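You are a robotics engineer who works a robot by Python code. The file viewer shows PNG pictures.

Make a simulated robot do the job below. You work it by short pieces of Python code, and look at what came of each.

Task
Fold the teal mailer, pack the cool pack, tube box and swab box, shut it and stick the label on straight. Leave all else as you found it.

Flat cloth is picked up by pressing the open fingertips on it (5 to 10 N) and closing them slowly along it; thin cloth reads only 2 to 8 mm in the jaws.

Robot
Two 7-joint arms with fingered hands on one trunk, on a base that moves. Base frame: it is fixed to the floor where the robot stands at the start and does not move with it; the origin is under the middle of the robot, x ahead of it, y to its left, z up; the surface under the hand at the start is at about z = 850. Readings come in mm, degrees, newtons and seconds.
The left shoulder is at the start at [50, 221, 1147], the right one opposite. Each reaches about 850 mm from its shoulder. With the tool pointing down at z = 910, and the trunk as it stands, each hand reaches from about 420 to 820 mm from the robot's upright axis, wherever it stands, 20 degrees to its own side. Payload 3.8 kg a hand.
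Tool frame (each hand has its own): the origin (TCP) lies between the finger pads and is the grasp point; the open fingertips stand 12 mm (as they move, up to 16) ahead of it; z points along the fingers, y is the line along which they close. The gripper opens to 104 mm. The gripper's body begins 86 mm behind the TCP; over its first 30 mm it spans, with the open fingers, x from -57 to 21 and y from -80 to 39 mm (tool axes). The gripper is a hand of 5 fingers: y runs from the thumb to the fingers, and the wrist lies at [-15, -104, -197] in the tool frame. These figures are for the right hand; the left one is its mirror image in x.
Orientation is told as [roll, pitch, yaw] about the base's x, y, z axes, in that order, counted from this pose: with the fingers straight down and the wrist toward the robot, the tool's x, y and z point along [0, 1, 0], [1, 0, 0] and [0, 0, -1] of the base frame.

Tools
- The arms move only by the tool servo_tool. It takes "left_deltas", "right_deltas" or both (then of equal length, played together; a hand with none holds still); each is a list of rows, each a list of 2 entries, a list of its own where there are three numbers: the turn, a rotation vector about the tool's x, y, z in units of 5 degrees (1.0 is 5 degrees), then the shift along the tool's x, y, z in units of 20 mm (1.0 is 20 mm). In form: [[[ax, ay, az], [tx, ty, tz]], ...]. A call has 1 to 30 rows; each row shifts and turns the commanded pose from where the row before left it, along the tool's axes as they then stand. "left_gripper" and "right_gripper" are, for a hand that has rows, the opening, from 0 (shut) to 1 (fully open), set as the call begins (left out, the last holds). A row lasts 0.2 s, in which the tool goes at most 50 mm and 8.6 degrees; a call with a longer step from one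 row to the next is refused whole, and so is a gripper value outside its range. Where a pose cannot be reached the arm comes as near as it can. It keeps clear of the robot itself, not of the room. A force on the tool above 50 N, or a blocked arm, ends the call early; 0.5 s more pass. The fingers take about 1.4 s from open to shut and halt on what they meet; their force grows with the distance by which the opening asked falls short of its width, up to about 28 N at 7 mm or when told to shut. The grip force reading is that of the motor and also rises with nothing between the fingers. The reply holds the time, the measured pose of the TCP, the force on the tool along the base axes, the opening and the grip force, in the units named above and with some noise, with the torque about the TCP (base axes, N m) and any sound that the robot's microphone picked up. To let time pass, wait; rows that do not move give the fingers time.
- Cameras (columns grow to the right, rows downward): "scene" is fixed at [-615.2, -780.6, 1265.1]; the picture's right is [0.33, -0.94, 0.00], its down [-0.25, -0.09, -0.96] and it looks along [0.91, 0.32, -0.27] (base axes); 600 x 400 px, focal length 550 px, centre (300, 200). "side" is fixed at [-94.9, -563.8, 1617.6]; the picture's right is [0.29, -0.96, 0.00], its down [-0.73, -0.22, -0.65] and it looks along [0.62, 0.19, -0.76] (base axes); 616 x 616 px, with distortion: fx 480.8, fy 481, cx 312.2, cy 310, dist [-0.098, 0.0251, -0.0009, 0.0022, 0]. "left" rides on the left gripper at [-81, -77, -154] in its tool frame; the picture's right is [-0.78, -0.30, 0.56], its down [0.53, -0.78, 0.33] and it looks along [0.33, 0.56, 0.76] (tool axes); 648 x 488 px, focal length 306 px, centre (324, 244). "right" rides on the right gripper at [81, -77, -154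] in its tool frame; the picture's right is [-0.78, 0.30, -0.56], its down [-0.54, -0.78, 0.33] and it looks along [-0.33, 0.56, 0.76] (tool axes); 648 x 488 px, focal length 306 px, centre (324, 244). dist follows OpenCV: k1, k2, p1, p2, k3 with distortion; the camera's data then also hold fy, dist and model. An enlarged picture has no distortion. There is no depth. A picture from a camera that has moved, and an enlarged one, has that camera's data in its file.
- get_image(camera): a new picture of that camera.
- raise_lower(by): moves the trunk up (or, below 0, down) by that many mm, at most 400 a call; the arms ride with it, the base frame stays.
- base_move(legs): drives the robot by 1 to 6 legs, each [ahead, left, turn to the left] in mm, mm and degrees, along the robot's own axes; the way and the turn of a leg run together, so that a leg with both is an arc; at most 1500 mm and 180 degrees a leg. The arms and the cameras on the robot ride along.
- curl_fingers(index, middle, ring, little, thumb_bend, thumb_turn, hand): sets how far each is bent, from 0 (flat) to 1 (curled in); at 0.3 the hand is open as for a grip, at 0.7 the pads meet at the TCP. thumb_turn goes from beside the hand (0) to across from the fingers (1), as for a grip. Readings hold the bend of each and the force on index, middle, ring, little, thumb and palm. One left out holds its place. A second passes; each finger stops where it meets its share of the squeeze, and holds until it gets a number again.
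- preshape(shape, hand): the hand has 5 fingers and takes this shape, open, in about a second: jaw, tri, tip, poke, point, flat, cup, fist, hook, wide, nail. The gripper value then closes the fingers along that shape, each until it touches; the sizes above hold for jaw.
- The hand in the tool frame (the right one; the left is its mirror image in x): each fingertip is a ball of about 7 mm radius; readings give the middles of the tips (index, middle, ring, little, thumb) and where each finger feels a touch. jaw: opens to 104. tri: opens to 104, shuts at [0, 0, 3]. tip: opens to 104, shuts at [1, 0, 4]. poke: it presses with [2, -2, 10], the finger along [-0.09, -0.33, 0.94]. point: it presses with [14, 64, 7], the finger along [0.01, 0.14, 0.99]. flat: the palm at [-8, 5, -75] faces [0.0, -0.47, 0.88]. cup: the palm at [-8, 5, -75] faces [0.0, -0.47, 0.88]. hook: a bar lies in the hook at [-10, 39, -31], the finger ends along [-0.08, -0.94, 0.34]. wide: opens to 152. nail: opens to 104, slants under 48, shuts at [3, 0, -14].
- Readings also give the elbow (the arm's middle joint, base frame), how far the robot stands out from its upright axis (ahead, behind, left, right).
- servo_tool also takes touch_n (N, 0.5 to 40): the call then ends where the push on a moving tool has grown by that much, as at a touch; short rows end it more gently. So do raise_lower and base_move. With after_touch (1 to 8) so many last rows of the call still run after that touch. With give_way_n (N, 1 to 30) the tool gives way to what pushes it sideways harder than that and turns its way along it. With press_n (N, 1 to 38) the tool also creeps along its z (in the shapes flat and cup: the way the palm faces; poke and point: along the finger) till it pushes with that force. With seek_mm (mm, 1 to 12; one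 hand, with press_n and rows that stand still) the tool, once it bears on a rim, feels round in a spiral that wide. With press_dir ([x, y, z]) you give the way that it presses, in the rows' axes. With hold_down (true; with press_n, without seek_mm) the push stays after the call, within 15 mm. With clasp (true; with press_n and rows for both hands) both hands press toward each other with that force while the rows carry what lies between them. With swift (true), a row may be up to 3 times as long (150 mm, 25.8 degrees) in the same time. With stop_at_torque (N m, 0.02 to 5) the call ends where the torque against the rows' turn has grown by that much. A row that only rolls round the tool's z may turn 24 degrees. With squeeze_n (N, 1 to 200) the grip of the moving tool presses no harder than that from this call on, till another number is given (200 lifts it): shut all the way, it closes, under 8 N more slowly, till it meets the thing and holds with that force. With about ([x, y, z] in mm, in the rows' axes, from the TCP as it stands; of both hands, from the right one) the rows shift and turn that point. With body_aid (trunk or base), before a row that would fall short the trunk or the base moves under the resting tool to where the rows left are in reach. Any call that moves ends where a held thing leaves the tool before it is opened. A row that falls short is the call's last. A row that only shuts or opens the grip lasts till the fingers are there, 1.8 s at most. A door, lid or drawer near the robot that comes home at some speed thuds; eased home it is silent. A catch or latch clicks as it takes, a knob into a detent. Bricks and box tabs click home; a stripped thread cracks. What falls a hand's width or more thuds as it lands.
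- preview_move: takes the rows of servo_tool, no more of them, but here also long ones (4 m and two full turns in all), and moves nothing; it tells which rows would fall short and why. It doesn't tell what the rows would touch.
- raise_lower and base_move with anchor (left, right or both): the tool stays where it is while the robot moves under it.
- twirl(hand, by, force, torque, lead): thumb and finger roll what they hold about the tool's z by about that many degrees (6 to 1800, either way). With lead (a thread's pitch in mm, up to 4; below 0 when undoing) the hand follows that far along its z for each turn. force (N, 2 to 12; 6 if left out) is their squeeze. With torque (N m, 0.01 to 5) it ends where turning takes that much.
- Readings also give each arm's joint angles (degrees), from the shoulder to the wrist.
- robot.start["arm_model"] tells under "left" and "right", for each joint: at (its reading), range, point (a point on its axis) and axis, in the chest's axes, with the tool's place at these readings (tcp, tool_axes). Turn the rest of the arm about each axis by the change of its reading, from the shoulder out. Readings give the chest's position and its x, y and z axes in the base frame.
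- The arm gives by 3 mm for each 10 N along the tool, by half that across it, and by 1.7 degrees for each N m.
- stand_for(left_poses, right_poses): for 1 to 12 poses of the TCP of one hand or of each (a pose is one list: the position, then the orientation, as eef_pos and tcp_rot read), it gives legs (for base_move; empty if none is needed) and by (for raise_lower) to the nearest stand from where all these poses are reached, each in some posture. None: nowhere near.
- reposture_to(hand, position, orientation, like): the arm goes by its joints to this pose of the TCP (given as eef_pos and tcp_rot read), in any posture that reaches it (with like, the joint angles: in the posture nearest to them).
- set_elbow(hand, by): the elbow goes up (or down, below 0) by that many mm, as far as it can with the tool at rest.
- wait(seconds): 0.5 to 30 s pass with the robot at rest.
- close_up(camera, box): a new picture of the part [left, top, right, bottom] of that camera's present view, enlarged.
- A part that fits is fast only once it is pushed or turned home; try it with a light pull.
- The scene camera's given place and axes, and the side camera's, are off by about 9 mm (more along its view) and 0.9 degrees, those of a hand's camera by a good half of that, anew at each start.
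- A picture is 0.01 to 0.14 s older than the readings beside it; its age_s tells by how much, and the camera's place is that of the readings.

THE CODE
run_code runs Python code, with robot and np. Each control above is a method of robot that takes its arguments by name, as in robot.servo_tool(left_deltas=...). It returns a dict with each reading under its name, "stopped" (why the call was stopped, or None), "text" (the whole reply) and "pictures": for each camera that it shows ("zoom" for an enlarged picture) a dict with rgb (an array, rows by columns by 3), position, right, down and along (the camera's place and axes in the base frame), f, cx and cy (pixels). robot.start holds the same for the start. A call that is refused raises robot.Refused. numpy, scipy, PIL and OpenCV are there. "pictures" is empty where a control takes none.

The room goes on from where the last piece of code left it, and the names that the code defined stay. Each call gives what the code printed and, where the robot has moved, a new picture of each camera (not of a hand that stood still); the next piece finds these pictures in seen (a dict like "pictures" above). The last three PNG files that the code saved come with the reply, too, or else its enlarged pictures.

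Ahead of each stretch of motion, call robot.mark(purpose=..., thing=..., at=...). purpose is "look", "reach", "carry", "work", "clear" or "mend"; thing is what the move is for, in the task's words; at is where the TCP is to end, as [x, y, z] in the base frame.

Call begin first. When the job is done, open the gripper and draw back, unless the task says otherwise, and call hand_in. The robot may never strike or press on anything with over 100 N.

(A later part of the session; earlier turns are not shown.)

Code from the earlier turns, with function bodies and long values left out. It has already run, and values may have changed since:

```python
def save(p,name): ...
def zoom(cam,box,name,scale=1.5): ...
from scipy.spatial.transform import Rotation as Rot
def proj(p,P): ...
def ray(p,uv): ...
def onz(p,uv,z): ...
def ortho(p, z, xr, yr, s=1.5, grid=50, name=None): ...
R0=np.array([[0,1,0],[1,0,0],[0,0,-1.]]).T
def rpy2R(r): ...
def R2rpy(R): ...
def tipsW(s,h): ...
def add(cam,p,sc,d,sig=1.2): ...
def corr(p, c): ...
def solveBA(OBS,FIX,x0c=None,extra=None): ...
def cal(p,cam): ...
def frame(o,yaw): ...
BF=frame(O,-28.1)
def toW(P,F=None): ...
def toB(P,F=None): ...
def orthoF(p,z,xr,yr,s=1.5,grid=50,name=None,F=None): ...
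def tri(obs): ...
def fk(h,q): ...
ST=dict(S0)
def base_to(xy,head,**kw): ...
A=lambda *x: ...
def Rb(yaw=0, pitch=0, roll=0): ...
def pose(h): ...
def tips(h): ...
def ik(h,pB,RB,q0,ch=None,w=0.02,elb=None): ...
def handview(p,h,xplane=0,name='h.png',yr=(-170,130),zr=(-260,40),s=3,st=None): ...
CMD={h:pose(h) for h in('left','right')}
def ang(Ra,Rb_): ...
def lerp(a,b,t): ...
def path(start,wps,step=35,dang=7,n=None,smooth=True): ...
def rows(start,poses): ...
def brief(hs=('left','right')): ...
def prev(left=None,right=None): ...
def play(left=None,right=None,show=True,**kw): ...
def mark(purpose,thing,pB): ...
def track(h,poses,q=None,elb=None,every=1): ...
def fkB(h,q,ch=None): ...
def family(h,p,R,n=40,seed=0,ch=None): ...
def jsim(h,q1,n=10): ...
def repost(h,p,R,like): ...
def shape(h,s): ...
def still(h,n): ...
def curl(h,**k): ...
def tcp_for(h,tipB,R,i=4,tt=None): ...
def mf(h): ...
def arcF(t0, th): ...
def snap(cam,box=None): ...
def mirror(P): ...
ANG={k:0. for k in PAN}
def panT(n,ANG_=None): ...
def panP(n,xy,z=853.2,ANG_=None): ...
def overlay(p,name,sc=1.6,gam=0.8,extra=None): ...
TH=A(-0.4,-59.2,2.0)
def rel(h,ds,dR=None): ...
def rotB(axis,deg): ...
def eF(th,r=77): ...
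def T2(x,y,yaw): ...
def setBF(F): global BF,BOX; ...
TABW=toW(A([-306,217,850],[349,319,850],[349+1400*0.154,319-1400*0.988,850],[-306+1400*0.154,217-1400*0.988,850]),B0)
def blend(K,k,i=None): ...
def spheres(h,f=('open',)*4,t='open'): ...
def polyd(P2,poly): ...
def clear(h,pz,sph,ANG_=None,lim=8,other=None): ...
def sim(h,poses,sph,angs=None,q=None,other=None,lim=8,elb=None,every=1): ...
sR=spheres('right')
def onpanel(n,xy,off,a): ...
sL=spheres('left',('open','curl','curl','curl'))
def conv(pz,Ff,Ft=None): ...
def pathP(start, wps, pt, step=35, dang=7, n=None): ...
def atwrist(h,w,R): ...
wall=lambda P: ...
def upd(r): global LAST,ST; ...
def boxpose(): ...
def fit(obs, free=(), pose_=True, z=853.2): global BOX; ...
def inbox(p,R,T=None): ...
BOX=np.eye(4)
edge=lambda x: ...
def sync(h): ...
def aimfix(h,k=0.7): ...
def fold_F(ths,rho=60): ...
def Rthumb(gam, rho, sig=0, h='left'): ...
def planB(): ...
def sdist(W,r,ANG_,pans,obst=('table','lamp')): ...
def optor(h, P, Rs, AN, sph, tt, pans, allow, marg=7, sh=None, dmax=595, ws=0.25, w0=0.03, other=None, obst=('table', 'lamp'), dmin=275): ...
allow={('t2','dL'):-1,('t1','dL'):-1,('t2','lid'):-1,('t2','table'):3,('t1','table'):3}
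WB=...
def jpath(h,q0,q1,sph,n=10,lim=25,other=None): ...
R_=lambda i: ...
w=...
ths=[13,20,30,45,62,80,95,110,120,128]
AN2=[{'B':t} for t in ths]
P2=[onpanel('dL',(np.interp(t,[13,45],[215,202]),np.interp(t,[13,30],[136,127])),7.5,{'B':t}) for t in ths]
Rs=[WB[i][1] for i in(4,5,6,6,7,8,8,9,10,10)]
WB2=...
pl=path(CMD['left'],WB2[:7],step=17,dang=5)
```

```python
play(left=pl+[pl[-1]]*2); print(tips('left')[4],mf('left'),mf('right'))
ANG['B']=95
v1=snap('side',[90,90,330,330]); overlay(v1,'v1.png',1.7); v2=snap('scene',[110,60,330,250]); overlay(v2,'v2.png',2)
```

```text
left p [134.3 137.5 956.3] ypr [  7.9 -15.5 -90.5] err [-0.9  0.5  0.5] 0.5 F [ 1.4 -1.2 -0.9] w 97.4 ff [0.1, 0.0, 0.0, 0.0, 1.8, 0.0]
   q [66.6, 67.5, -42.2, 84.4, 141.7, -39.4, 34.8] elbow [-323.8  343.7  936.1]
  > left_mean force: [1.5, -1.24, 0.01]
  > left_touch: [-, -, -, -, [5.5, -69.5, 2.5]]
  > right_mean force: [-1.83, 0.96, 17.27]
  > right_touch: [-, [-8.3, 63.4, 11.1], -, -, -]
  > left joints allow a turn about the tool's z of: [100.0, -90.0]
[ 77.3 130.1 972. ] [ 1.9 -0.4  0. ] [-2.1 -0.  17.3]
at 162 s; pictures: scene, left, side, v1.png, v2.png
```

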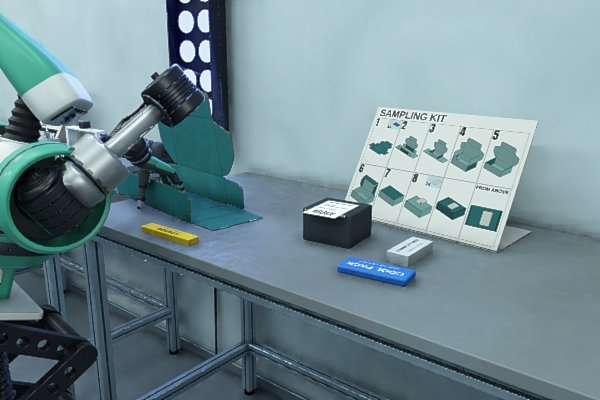

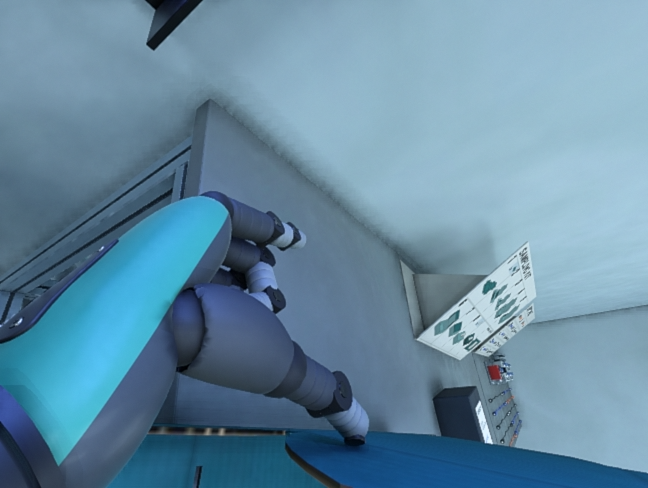

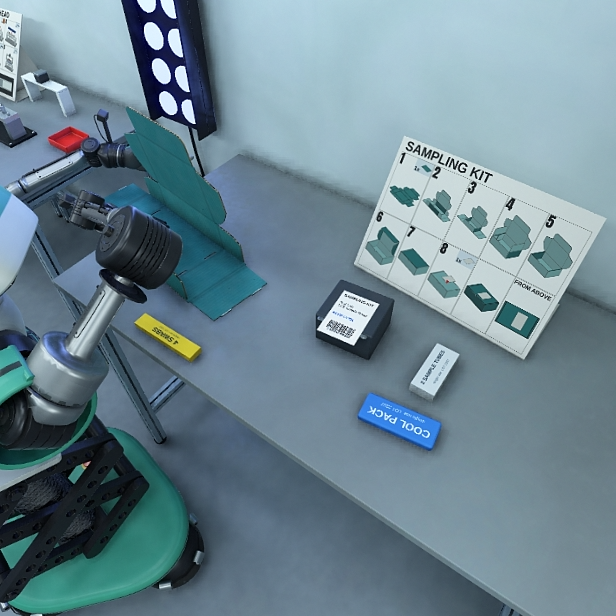

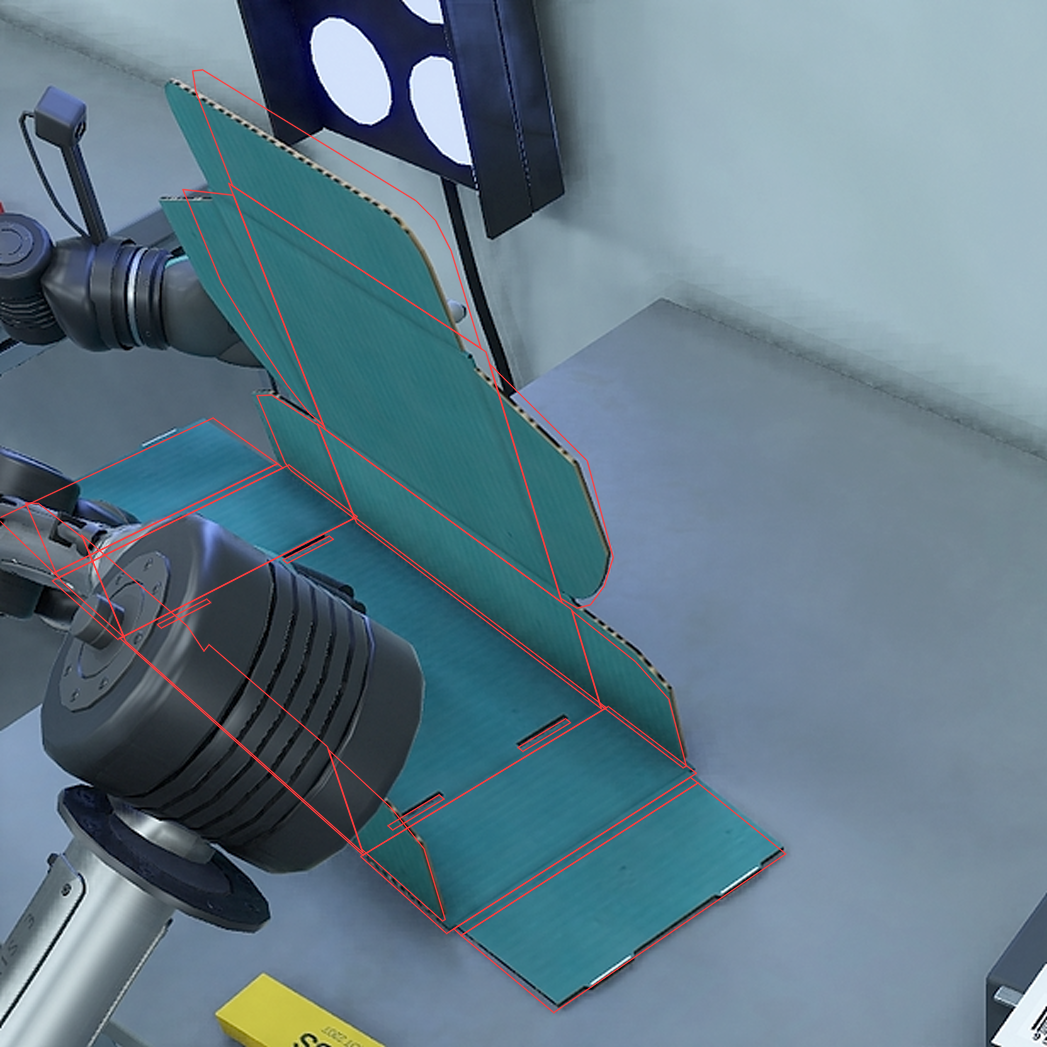

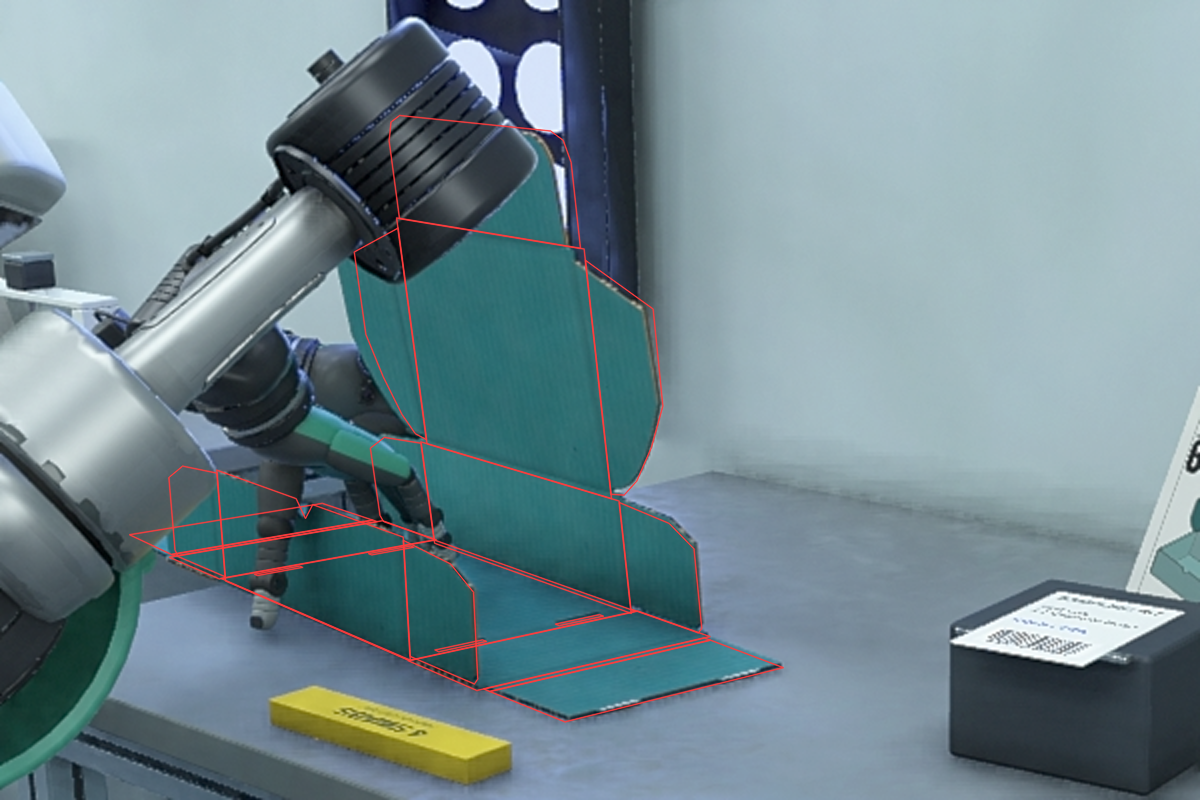

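```python
pl=path(CMD['left'],WB2[7:],step=14,dang=5)
play(left=pl+[pl[-1]]*2); print(tips('left')[4],mf('left'),mf('right'))
ANG['B']=126; ANG['lid']=5
v2a=snap('scene',[110,60,330,250]); overlay(v2a,'v3.png',2)
back=tcp_for('left',(106,150,968),WB2[6][1],tt=TH)
pl=path(CMD['left'],[WB2[8],WB2[7],WB2[6],back],step=20,dang=5)
mark('clear','teal mailer back wall',back[0])
play(left=pl,show=False)
ANG['B']=90; ANG['lid']=0
v1=snap('side',[90,90,330,330]); overlay(v1,'v1.png',1.7); v2=snap('scene',[110,60,330,250]); overlay(v2,'v2.png',2)
```

```text
left p [ 72.3 135.5 940.8] ypr [  6.2  -8.6 -82.7] err [ 0.3  0.1 -1.3] 0.7 F [ 1.2 -0.5  1.8] w 97.8 ff [0.1, 0.0, 0.0, 0.1, 1.7, 0.0]
   q [52.5, 80.1, -34.6, 97.8, 151.4, -35.8, 20.1] elbow [-374.5  369.3  967.1]
  > left_mean force: [1.48, -0.58, 0.78]
  > left_touch: [-, -, -, -, [5.8, -69.4, 1.8]]
  > right_mean force: [0.98, 0.03, 18.47]
  > right_touch: [-, [-10.3, 61.7, 11.2], -, -, -]
  > left joints allow a turn about the tool's z of: [120.0, -120.0]
[ 12.6 129.4 950.1] [1.6 0.2 0.8] [ 0.8  0.5 18.5]
at 169 s; pictures: scene, left, side, v3.png, v1.png, v2.png
```

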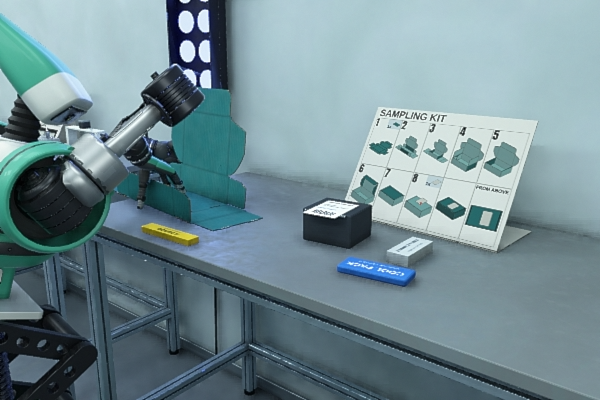

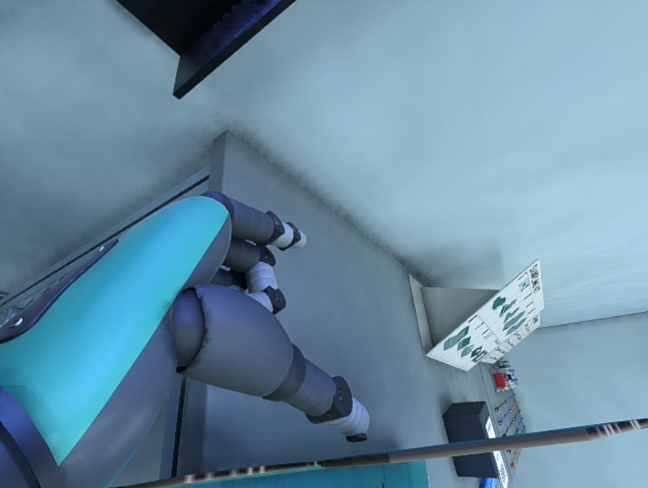

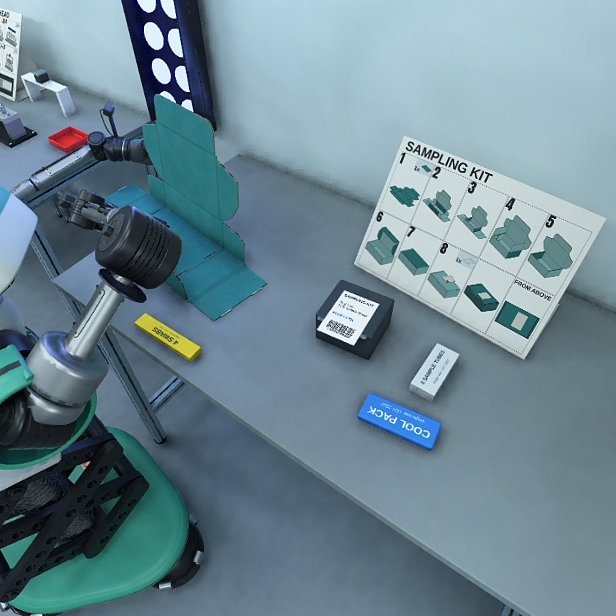

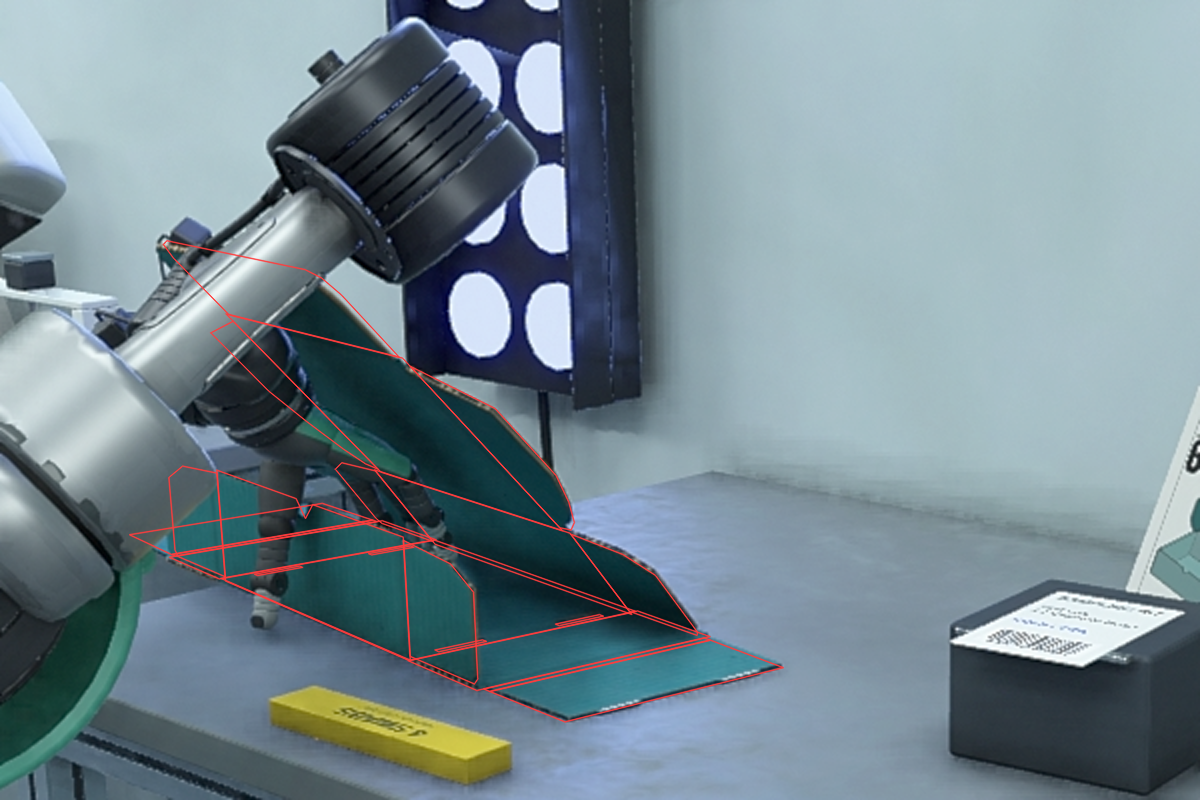

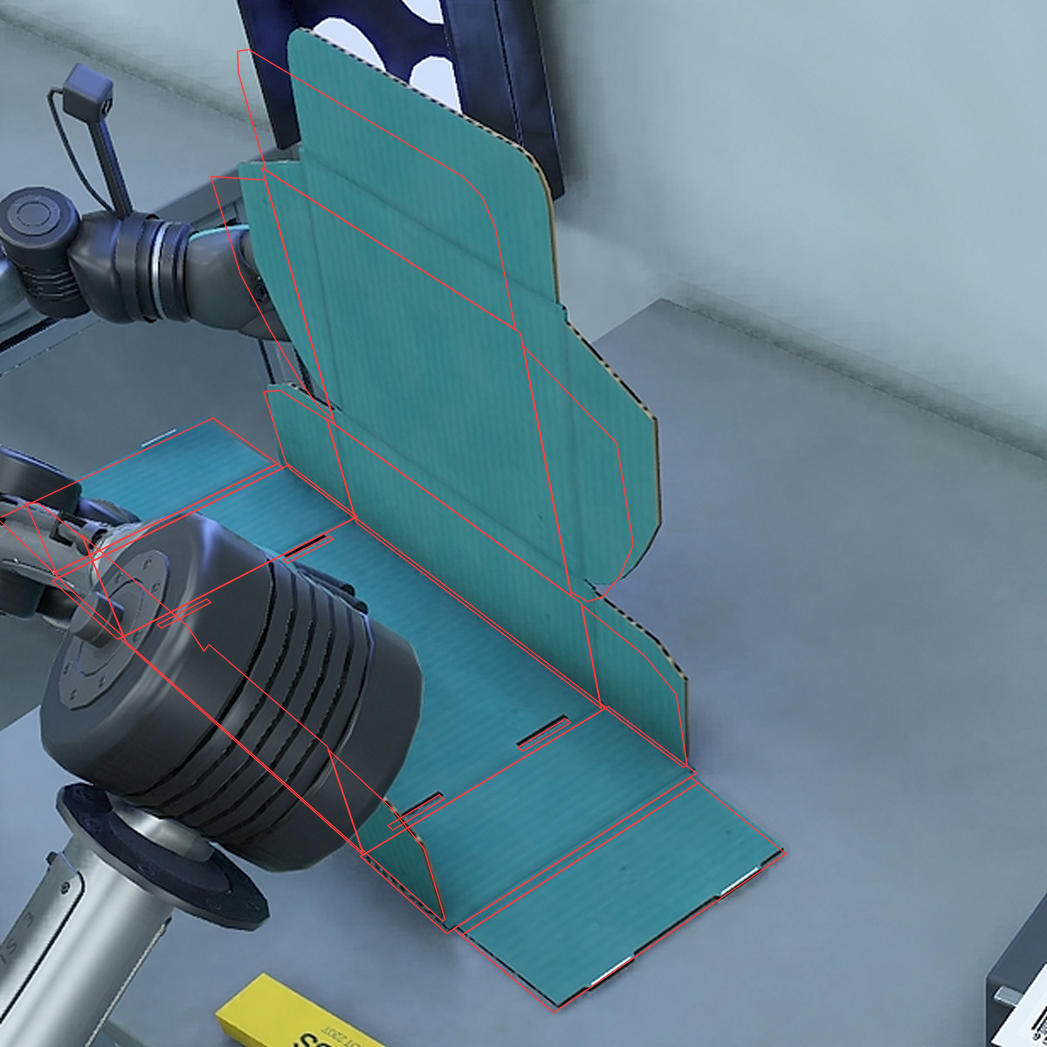

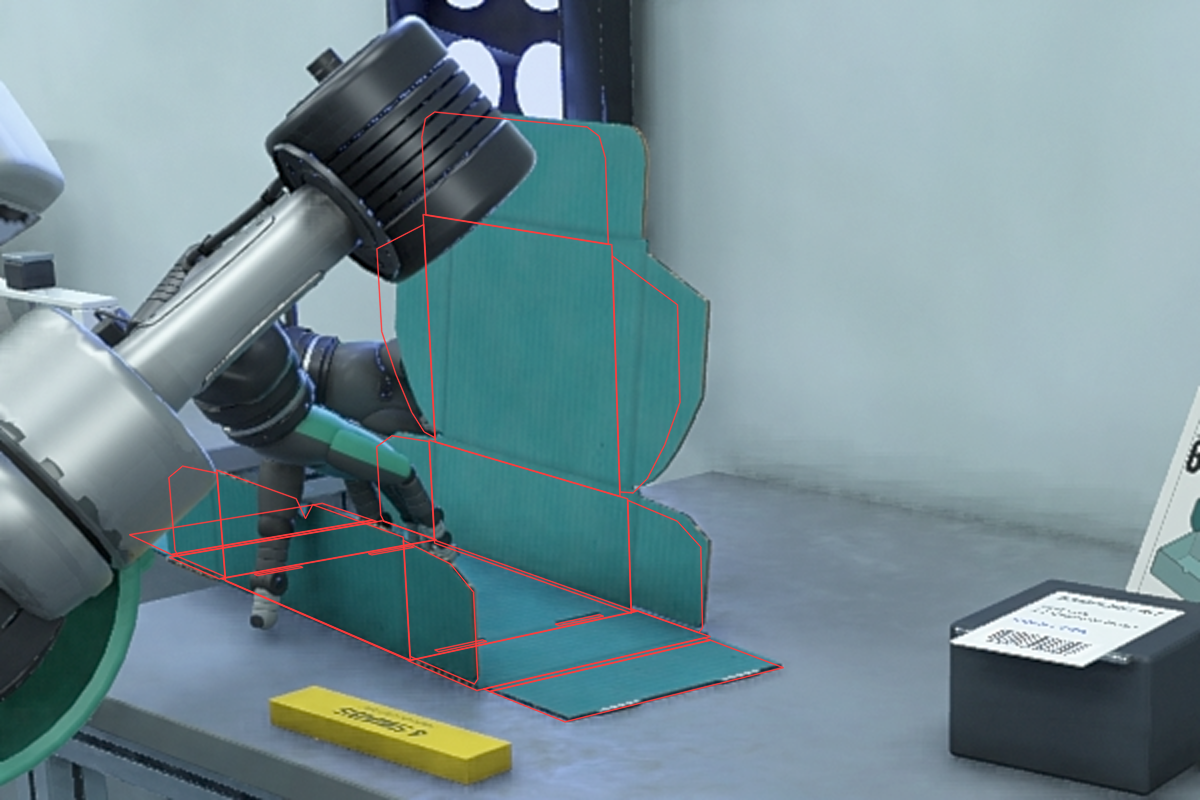

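```python
fit([(v1,1.7,{('base',60,-119.7):(568,718),('base',26.6,-119.7):(520,747),('base',-26.6,-119.7):(440,795),('iR',-77,-286):(558,1003),('iR',77,-286):(782,848),('base',60,119.7):(326,537)})])
zz=851.7
fit([(v1,1.7,{('lid',319,-115,zz):(566,309),('dR',289,-183,zz):(656,420),('dL',289,183,zz):(239,165),('lid',319,115,zz):(300,148),('eBR',141,-201,zz):(688,679),('eBL',141,201,zz):(271,385)}),(v2,2,{('lid',319,-115,zz):(646,241),('dR',289,-183,zz):(709,301),('eBR',141,-201,zz):(711,542)})],['B','lid','dL'],pose_=False)
print(ST['left_ft_force'],ST['left_finger forces'],tips('left')[4])
```

```text
box [-0.3  2.4  0.7] {} res px [-2. -1. -1. -1.  1. -1. -1.  4.  4. -1. -0. -1.]
box [-0.3  2.4  0.7] {'B': np.float64(82.2), 'lid': np.float64(1.9), 'dL': np.float64(2.3)} res px [-2.  0. -0. -1. -1. -2.  1.  2.  1.  2. -1.  0.  1.  2.  1.  1.  1.  1.]
[-0.7, 0.8, -0.4] [0.0, 0.1, 0.1, 0.0, 0.0, 0.0] [106.6 153.9 969.7]
at 169 s; pictures: none, as the robot has not moved
```

```python
setBF(BF@BOX); BOX=np.eye(4); sync('left')
ang0=dict(ANG); ANG['lid']=0; ANG['dL']=0
def fold_B(ths): return [tcp_for('left',onpanel('dL',(200,126),7.5,{'B':t}),WB2[6][1] if t<100 else (WB2[8][1] if t<125 else WB2[9][1]),tt=TH) for t in ths]
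w=fold_B([82,95,110,122,130,136]); sim('left',w,sL,[{'B':t} for t in[82,95,110,122,130,136]],other=(sR,pose('right')),lim=7)
pl=path(CMD['left'],w,step=17,dang=5)
mark('work','teal mailer back wall',w[-1][0])
play(left=pl+[pl[-1]]*3); print(tips('left')[4],mf('left'),mf('right'))
ANG['B']=134; ANG['lid']=2
v2a=snap('scene',[110,60,330,250]); overlay(v2a,'v3.png',2)
back=tcp_for('left',(106,160,966),WB2[6][1],tt=TH)
pl=path(CMD['left'],[w[3],w[2],w[1],back],step=22,dang=5)
mark('clear','teal mailer back wall',back[0])
play(left=pl,show=False)
ANG['B']=88; ANG['lid']=2; ANG['dL']=2
v1=snap('side',[90,90,330,330]); overlay(v1,'v1.png',1.7); v2=snap('scene',[110,60,330,250]); overlay(v2,'v2.png',2)
```

```text
0 [162. 136. 951.] q [ 70  62 -43  77 138 -42  35] e0 el [-296  334  931] t2~lid-:5 t1~dL-:-1 t2~dL-:-1
1 [135. 136. 954.] q [ 66  68 -42  85 141 -39  35] e0 el [-322  349  939] t2~lid-:5 t1~dL-:-2 t2~dL-:-1
2 [106. 135. 954.] q [ 62  73 -39  91 143 -38  29] e0 el [-344  360  951] t2~lid-:5 t1~dL-:-0 t2~dL-:-1
3 [ 83. 135. 944.] q [ 55  79 -37  96 151 -35  23] e0 el [-367  369  964] t2~lid-:5 t1~dL-:-1 t2~dL-:-2
4 [ 70. 134. 938.] q [ 52  82 -36  99 154 -35  18] e0 el [-377  373  973] t2~lid-:5 l3~eBL-:6 t1~dL-:0 t2~dL-:-2
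5 [ 60. 134. 930.] q [ 49  84 -36 101 159 -33  13] e0 el [-386  375  981] t2~lid-:5 l2~eBL-:3 l3~eBL-:1 t1~dL-:0 t2~dL-:-2
left p [ 61.9 136.8 930.7] ypr [  6.5  -8.5 -82.6] err [1.6 2.4 0.4] 0.6 F [5.2 1.  3.1] w 97.6 ff [0.1, 0.0, 0.0, 0.1, 5.9, 0.0]
   q [43.5, 83.9, -29.6, 100.8, 158.4, -33.3, 13.6] elbow [-384.8  375.2  977.2]
  > left_mean force: [4.98, -1.59, 2.9]
  > left_touch: [-, -, -, -, [3.4, -63.7, 4.7]]
  > right_mean force: [0.83, -0.01, 18.57]
  > right_touch: [-, [-9.8, 62.7, 11.2], -, -, -]
  > left joints allow a turn about the tool's z of: [120.0, -120.0]
[  7.5 128.  941.9] [5.2 0.9 2.9] [ 0.7  0.4 18.6]
at 173 s; pictures: scene, left, side, v3.png, v1.png, v2.png
```

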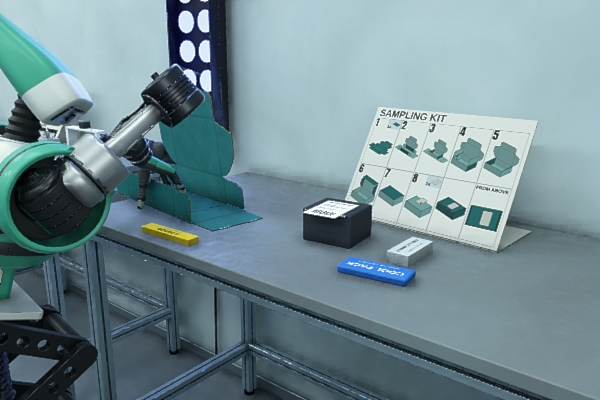

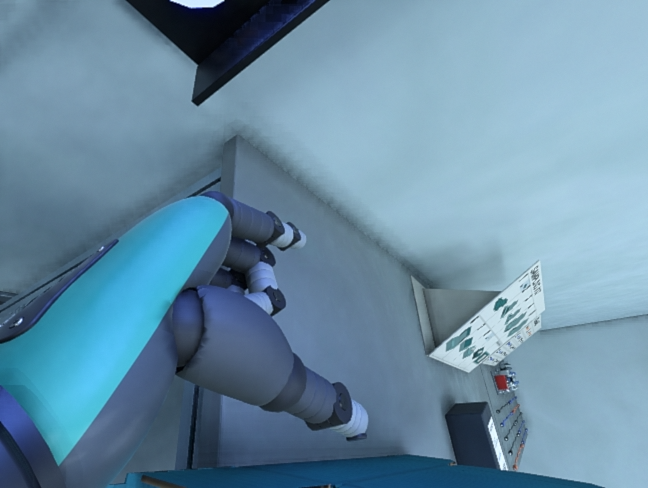

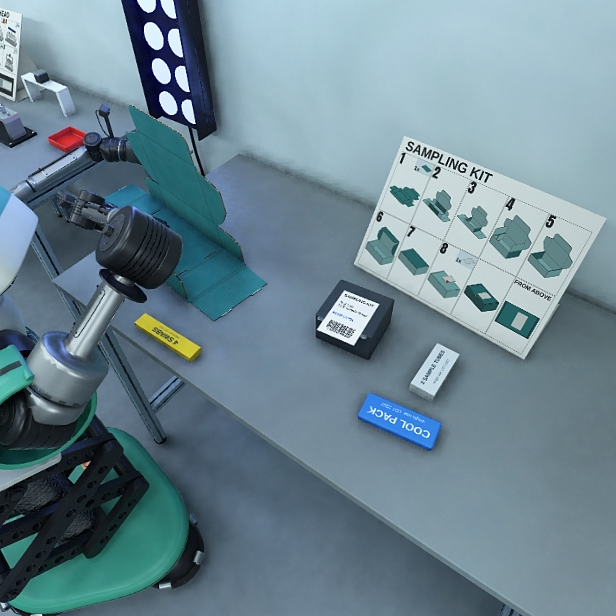

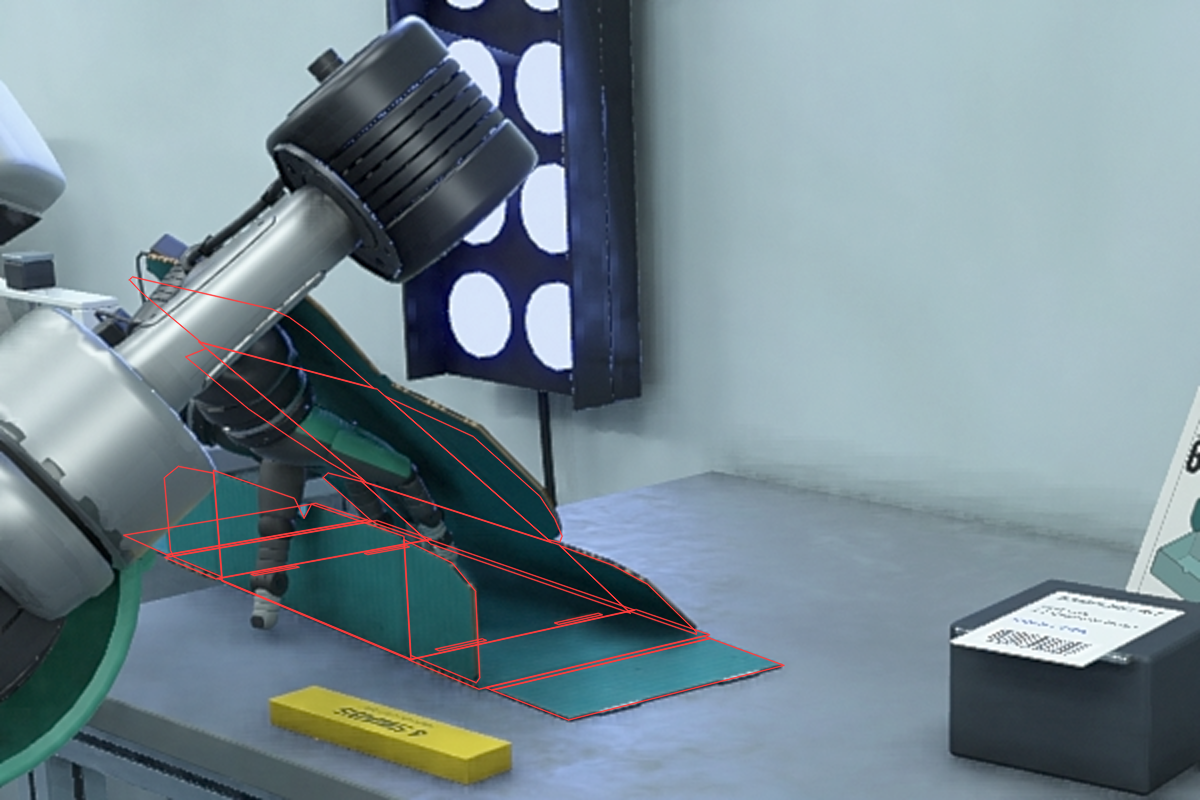

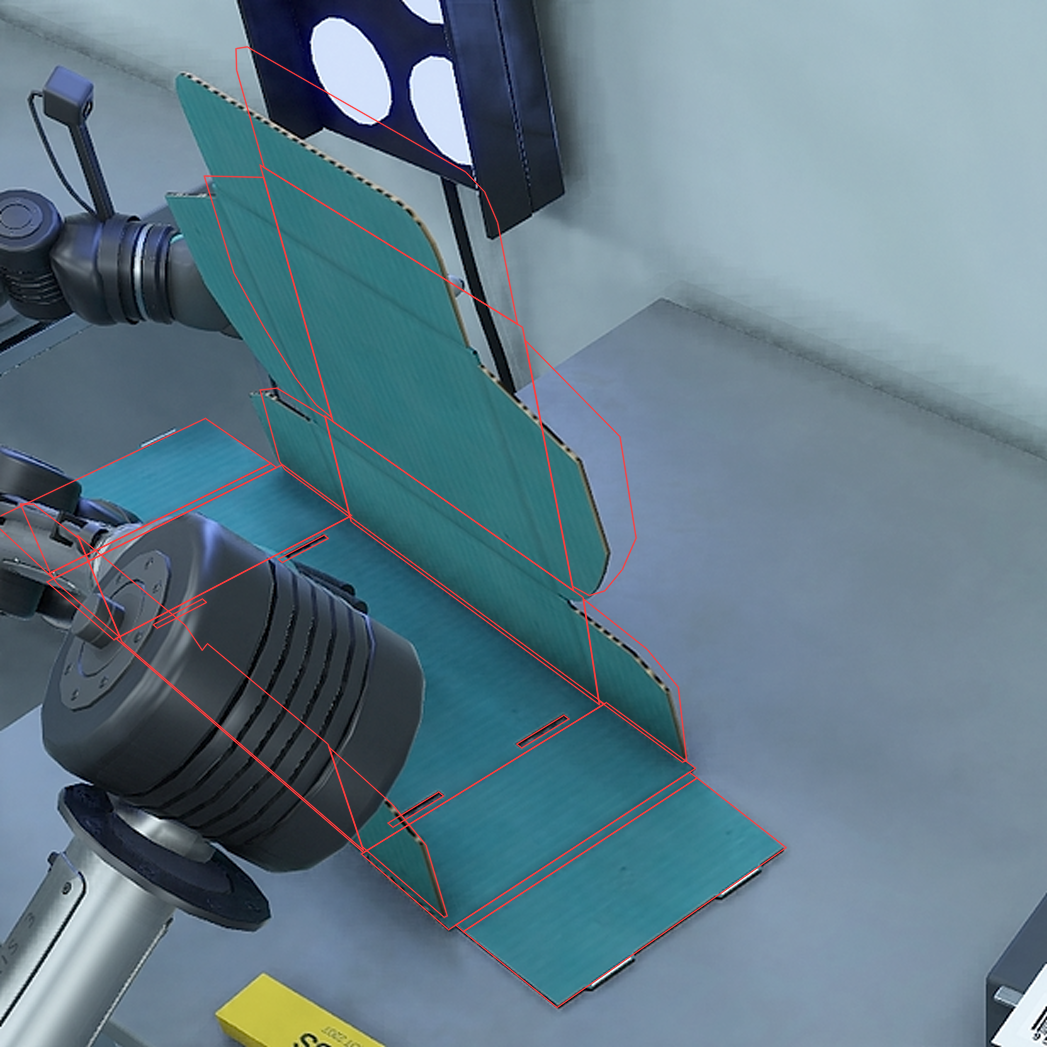

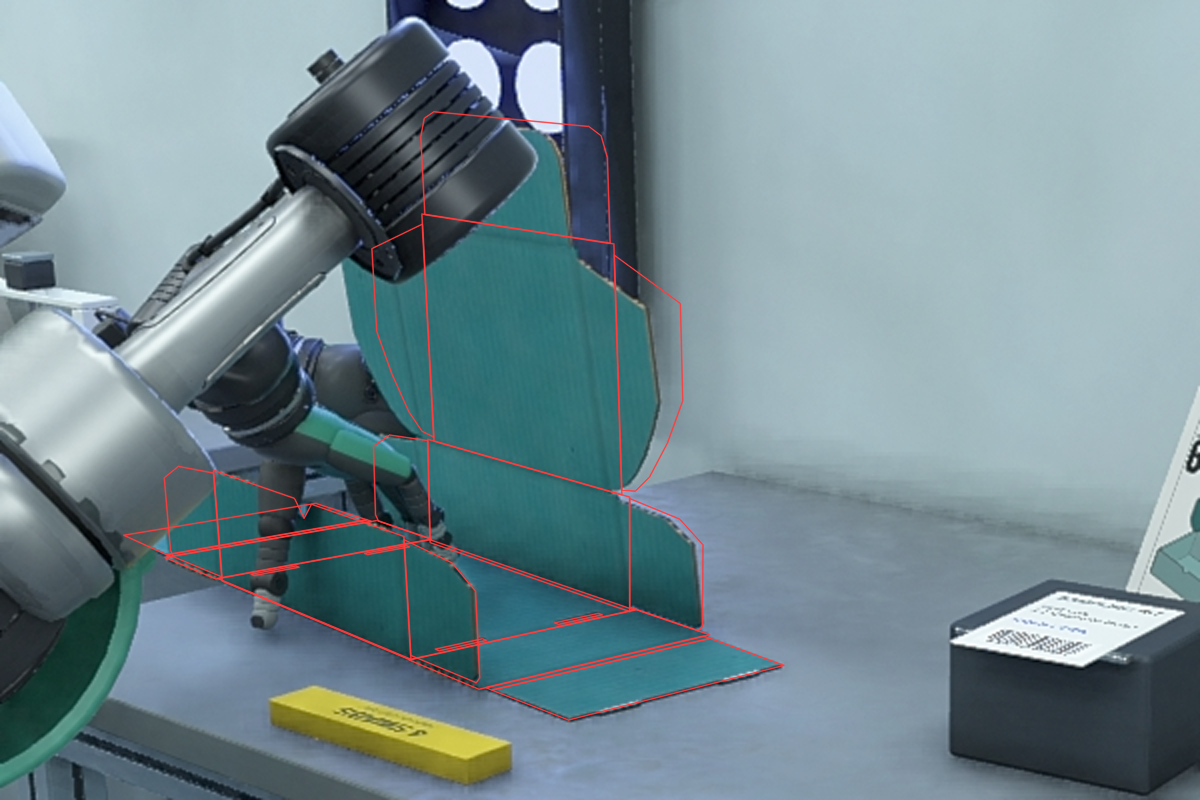

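```python
ANG['B']=96; ANG['lid']=1; ANG['dL']=3
v1=snap('side',[90,90,330,330]); overlay(v1,'v1.png',1.7); v2=snap('scene',[110,60,330,250]); overlay(v2,'v2.png',2)
```

```text
at 173 s; pictures: v1.png, v2.png
```

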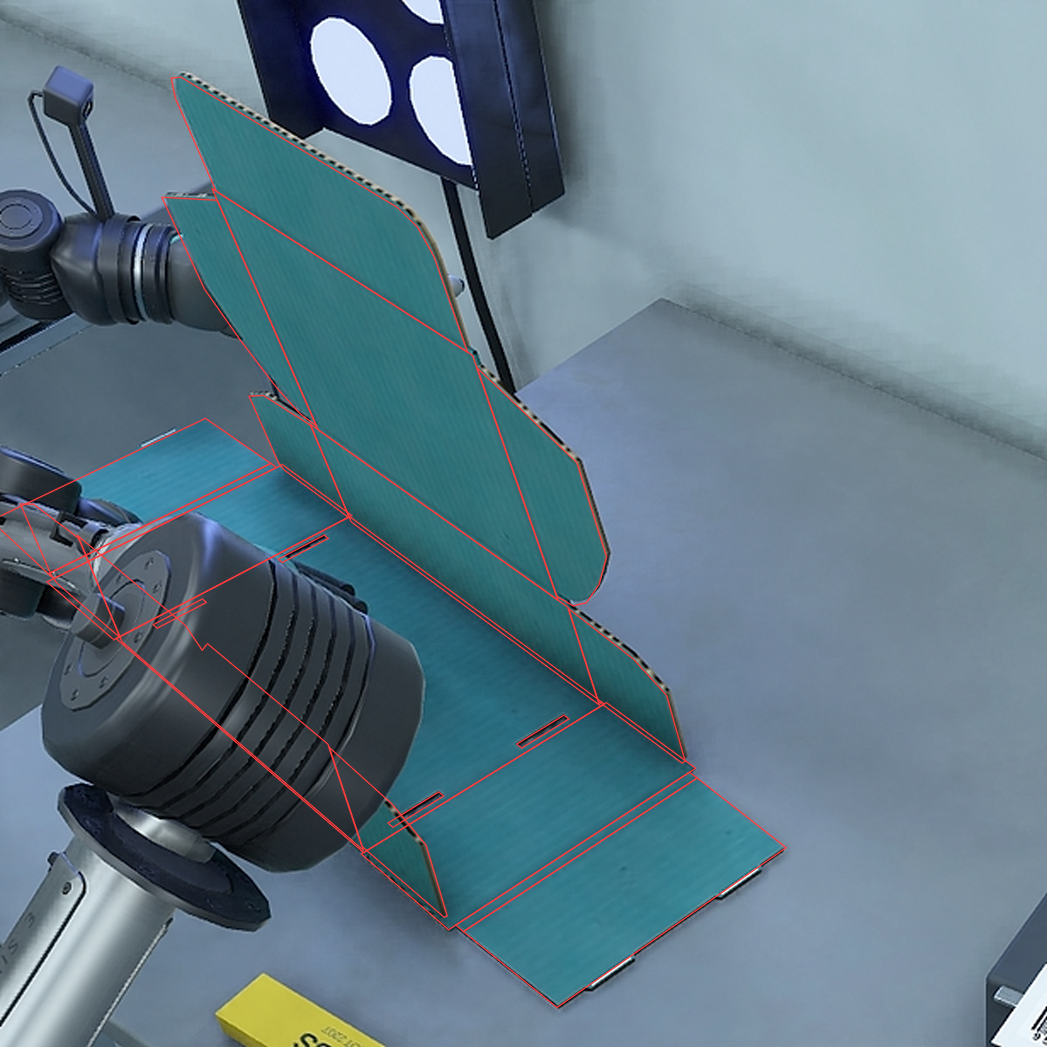

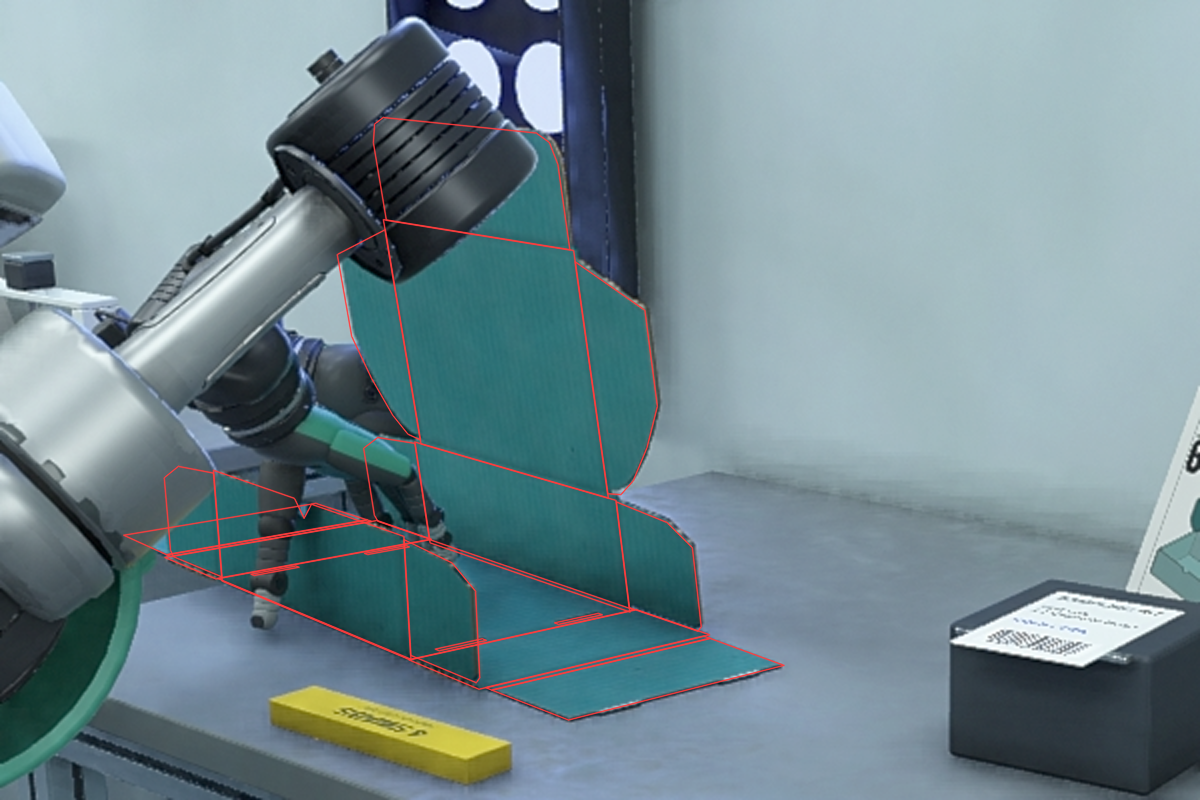

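```python
sync('left')
phis=[0,0,15,35,55,75,95,108,120]
ANe=[{'eBL':f,'B':np.interp(f,[0,30,90],[96,95,92])} for f in phis]
Pe=[onpanel('eBL',(126,181),7.5,a) for a in ANe]; Pe[0]=Pe[0]+A(12,6,8)
pans=['base','B','lid','dL','eBL','oL','iL','bL','eFL','F']
al={('t2','eBL'):-2,('t1','eBL'):0}
WE=optor('left',Pe,[Rb(-78,62,0)]*len(Pe),ANe,sL,TH,pans,al,other=(sR,pose('right')),dmax=590,marg=10,ws=0.3)
def ypr(R): return Rot.from_matrix(R@R0.T).as_euler('ZYX',degrees=True)*[1,-1,1]
for w in WE: print(ypr(w[1]))
tr=path(CMD['left'],[tcp_for('left',(112,205,950),lerp(CMD['left'],WE[0],0.25)[1],tt=TH),tcp_for('left',(110,215,925),lerp(CMD['left'],WE[0],0.8)[1],tt=TH),WE[0]],step=25,dang=7.5)
q=sim('left',tr,sL,lim=10,every=2)
q=sim('left',WE,sL,ANe,q=q,other=(sR,pose('right')),lim=8)
print(prev(left=tr+WE).split('\n')[0])
```

```text
[-34.1  67.2 -44. ]
[-35.7  67.5 -46.1]
[-41.8  73.6 -39.7]
[-87.   80.1   6.6]
[-95.7  79.2  16.7]
[-99.1  77.9  21. ]
[-96.7  76.1  18.7]
[-95.3  74.3  17.2]
[-94.5  72.9  16.4]
0 [163. 182. 951.] q [ 68  60 -36  68 140 -50  22] e0 el [-291  328  920] 
2 [170. 209. 956.] q [ 70  54 -31  56 142 -58   4] e0 el [-269  311  913] 
4 [164. 212. 960.] q [ 70  50 -26  52 144 -63 -12] e0 el [-260  301  907] 
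6 [157. 211. 965.] q [ 71  47 -23  47 145 -70 -27] e0 el [-249  291  904] 
8 [150. 210. 969.] q [ 75  44 -21  41 145 -77 -41] e0 el [-235  280  910] 
10 [138. 202. 970.] q [ 75  42 -19  39 145 -83 -54] e0 el [-229  273  910] 
12 [116. 176. 959.] q [ 68  42 -15  48 147 -85 -66] e0 el [-243  275  887] 
0 [116. 176. 959.] q [ 68  42 -15  48 147 -85 -66] e0 el [-243  275  887] 
1 [103. 170. 951.] q [ 67  42 -15  48 148 -88 -66] e0 el [-243  272  883] t1~eBL-:-3 t2~eBL-:-2
2 [ 83. 172. 952.] q [ 62  42 -11  53 151 -88 -70] e0 el [-259  276  867] t1~eBL-:2 t2~eBL-:-1
3 [ 52. 167. 952.] q [ 54  42  -5  61 154 -91 -79] e0 el [-278  277  847] t1~eBL-:7 t2~eBL-:-1
4 [ 35. 154. 951.] q [ 48  43  -1  70 155 -86 -81] e0 el [-300  282  834] t2~eBL-:-1
5 [ 24. 135. 951.] q [ 43  43   0  77 154 -82 -82] e0 el [-315  284  825] t2~eBL-:-1
6 [ 21. 114. 952.] q [ 41  43   0  82 153 -79 -81] e0 el [-321  285  822] t2~eBL-:-1
7 [ 22.  99. 951.] q [ 41  43  -2  84 151 -77 -81] e0 el [-320  285  823] t2~eBL-:-1
8 [ 26.  86. 951.] q [ 42  43  -3  85 150 -75 -80] e0 el [-316  284  824] t2~eBL-:-2
every row is in reach
at 173 s; pictures: scene, side
```

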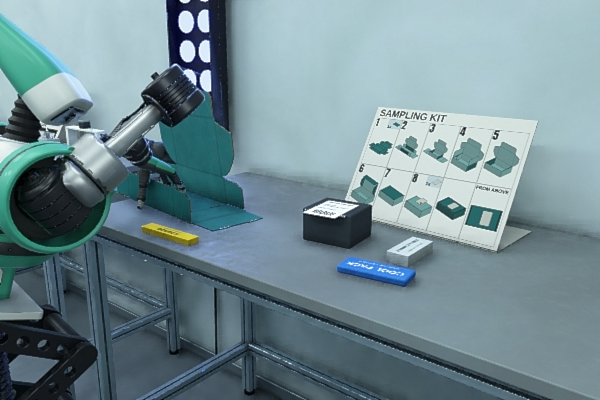

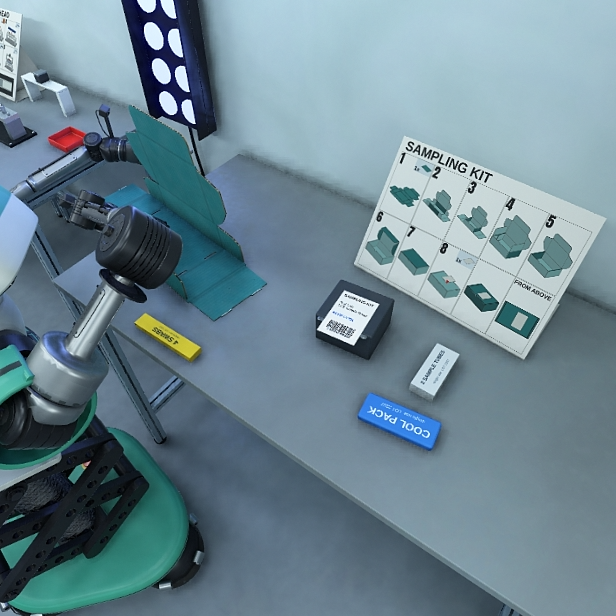

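```python
mark('reach','teal mailer back left ear',WE[0][0])
upd(robot.set_elbow(hand='left',by=95)); brief(['left'])
pl=tr+path(tr[-1],WE[1:],step=14,dang=6)
q=sim('left',pl,sL,lim=-20,every=4)
t=prev(left=pl).split('\n')[0]; print(len(pl),t)
if t.startswith('every'):
    play(left=tr,show=False); mark('work','teal mailer back left ear',WE[-1][0])
    w=pl[len(tr):]; play(left=w+[w[-1]]*2); print(tips('left')[4],mf('left'),mf('right'))
    ANG.update(eBL=118,B=92)
    v1=snap('side',[90,90,330,330]); overlay(v1,'v1.png',1.7); overlay(snap('right'),'v2.png',1.6); overlay(snap('left'),'v3.png',1.6)
```

```text
left p [161.3 169.5 949.1] ypr [  7.9 -15.3 -90.3] err [1.5 0.6 0.6] 0.3 F [-0.2  0.4  0. ] w 100.8 ff [0.0, 0.0, 0.0, 0.1, 0.0, 0.0]
   q [88.3, 68.1, -69.8, 72.8, 160.1, -42.3, 21.3] elbow [-295.8  346.2  967.3]
  > left hand out of reach, approached as far as the arm can: row 1
  > right_touch: [-, [-9.3, 62.2, 11.5], -, -, -]
0 [163. 182. 951.] q [ 86  66 -66  68 163 -46  11] e0 el [-294  341  963] 
4 [164. 212. 960.] q [ 79  57 -49  52 164 -60 -20] e0 el [-266  317  935] 
8 [150. 210. 969.] q [ 79  50 -41  41 164 -75 -47] e0 el [-242  295  928] 
12 [116. 176. 959.] q [ 73  49 -34  48 164 -82 -72] e0 el [-250  294  908] 
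16 [ 66. 169. 952.] q [ 59  48 -19  58 164 -87 -80] e0 el [-276  295  872] 
20 [ 26. 138. 951.] q [ 44  50  -8  76 164 -81 -87] e0 el [-320  305  847] 
24 [ 26.  86. 951.] q [ 44  50 -11  86 159 -72 -86] e0 el [-322  306  847] 
25 every row is in reach
left p [ 28.6  87.2 953.3] ypr [-97.4  72.5  20.1] err [3.  1.4 2.3] 1.3 F [ 3.5 -0.7  6.3] w 93.8 ff [0.0, 0.0, 0.0, 0.1, 7.1, 0.0]
   q [44.0, 31.2, 8.1, 84.7, 134.9, -81.8, -72.7] elbow [-297.4  239.4  795.5]
  > left_mean force: [4.93, -1.19, 4.97]
  > left_touch: [-, -, -, -, [-1.4, -61.4, 2.9]]
  > right_mean force: [-4.42, -3.5, 15.59]
  > right_touch: [-, [-8.5, 61.1, 10.7], -, -, -]
  > left joints allow a turn about the tool's z of: [100.0, -260.0]
  > the left forearm leant on something, up to 11 N
[ 32.4 101.4 901.7] [4.9 1.2 5. ] [-2.3 -5.1 15.6]
at 183 s; pictures: scene, left, side, v1.png, v2.png, v3.png
```

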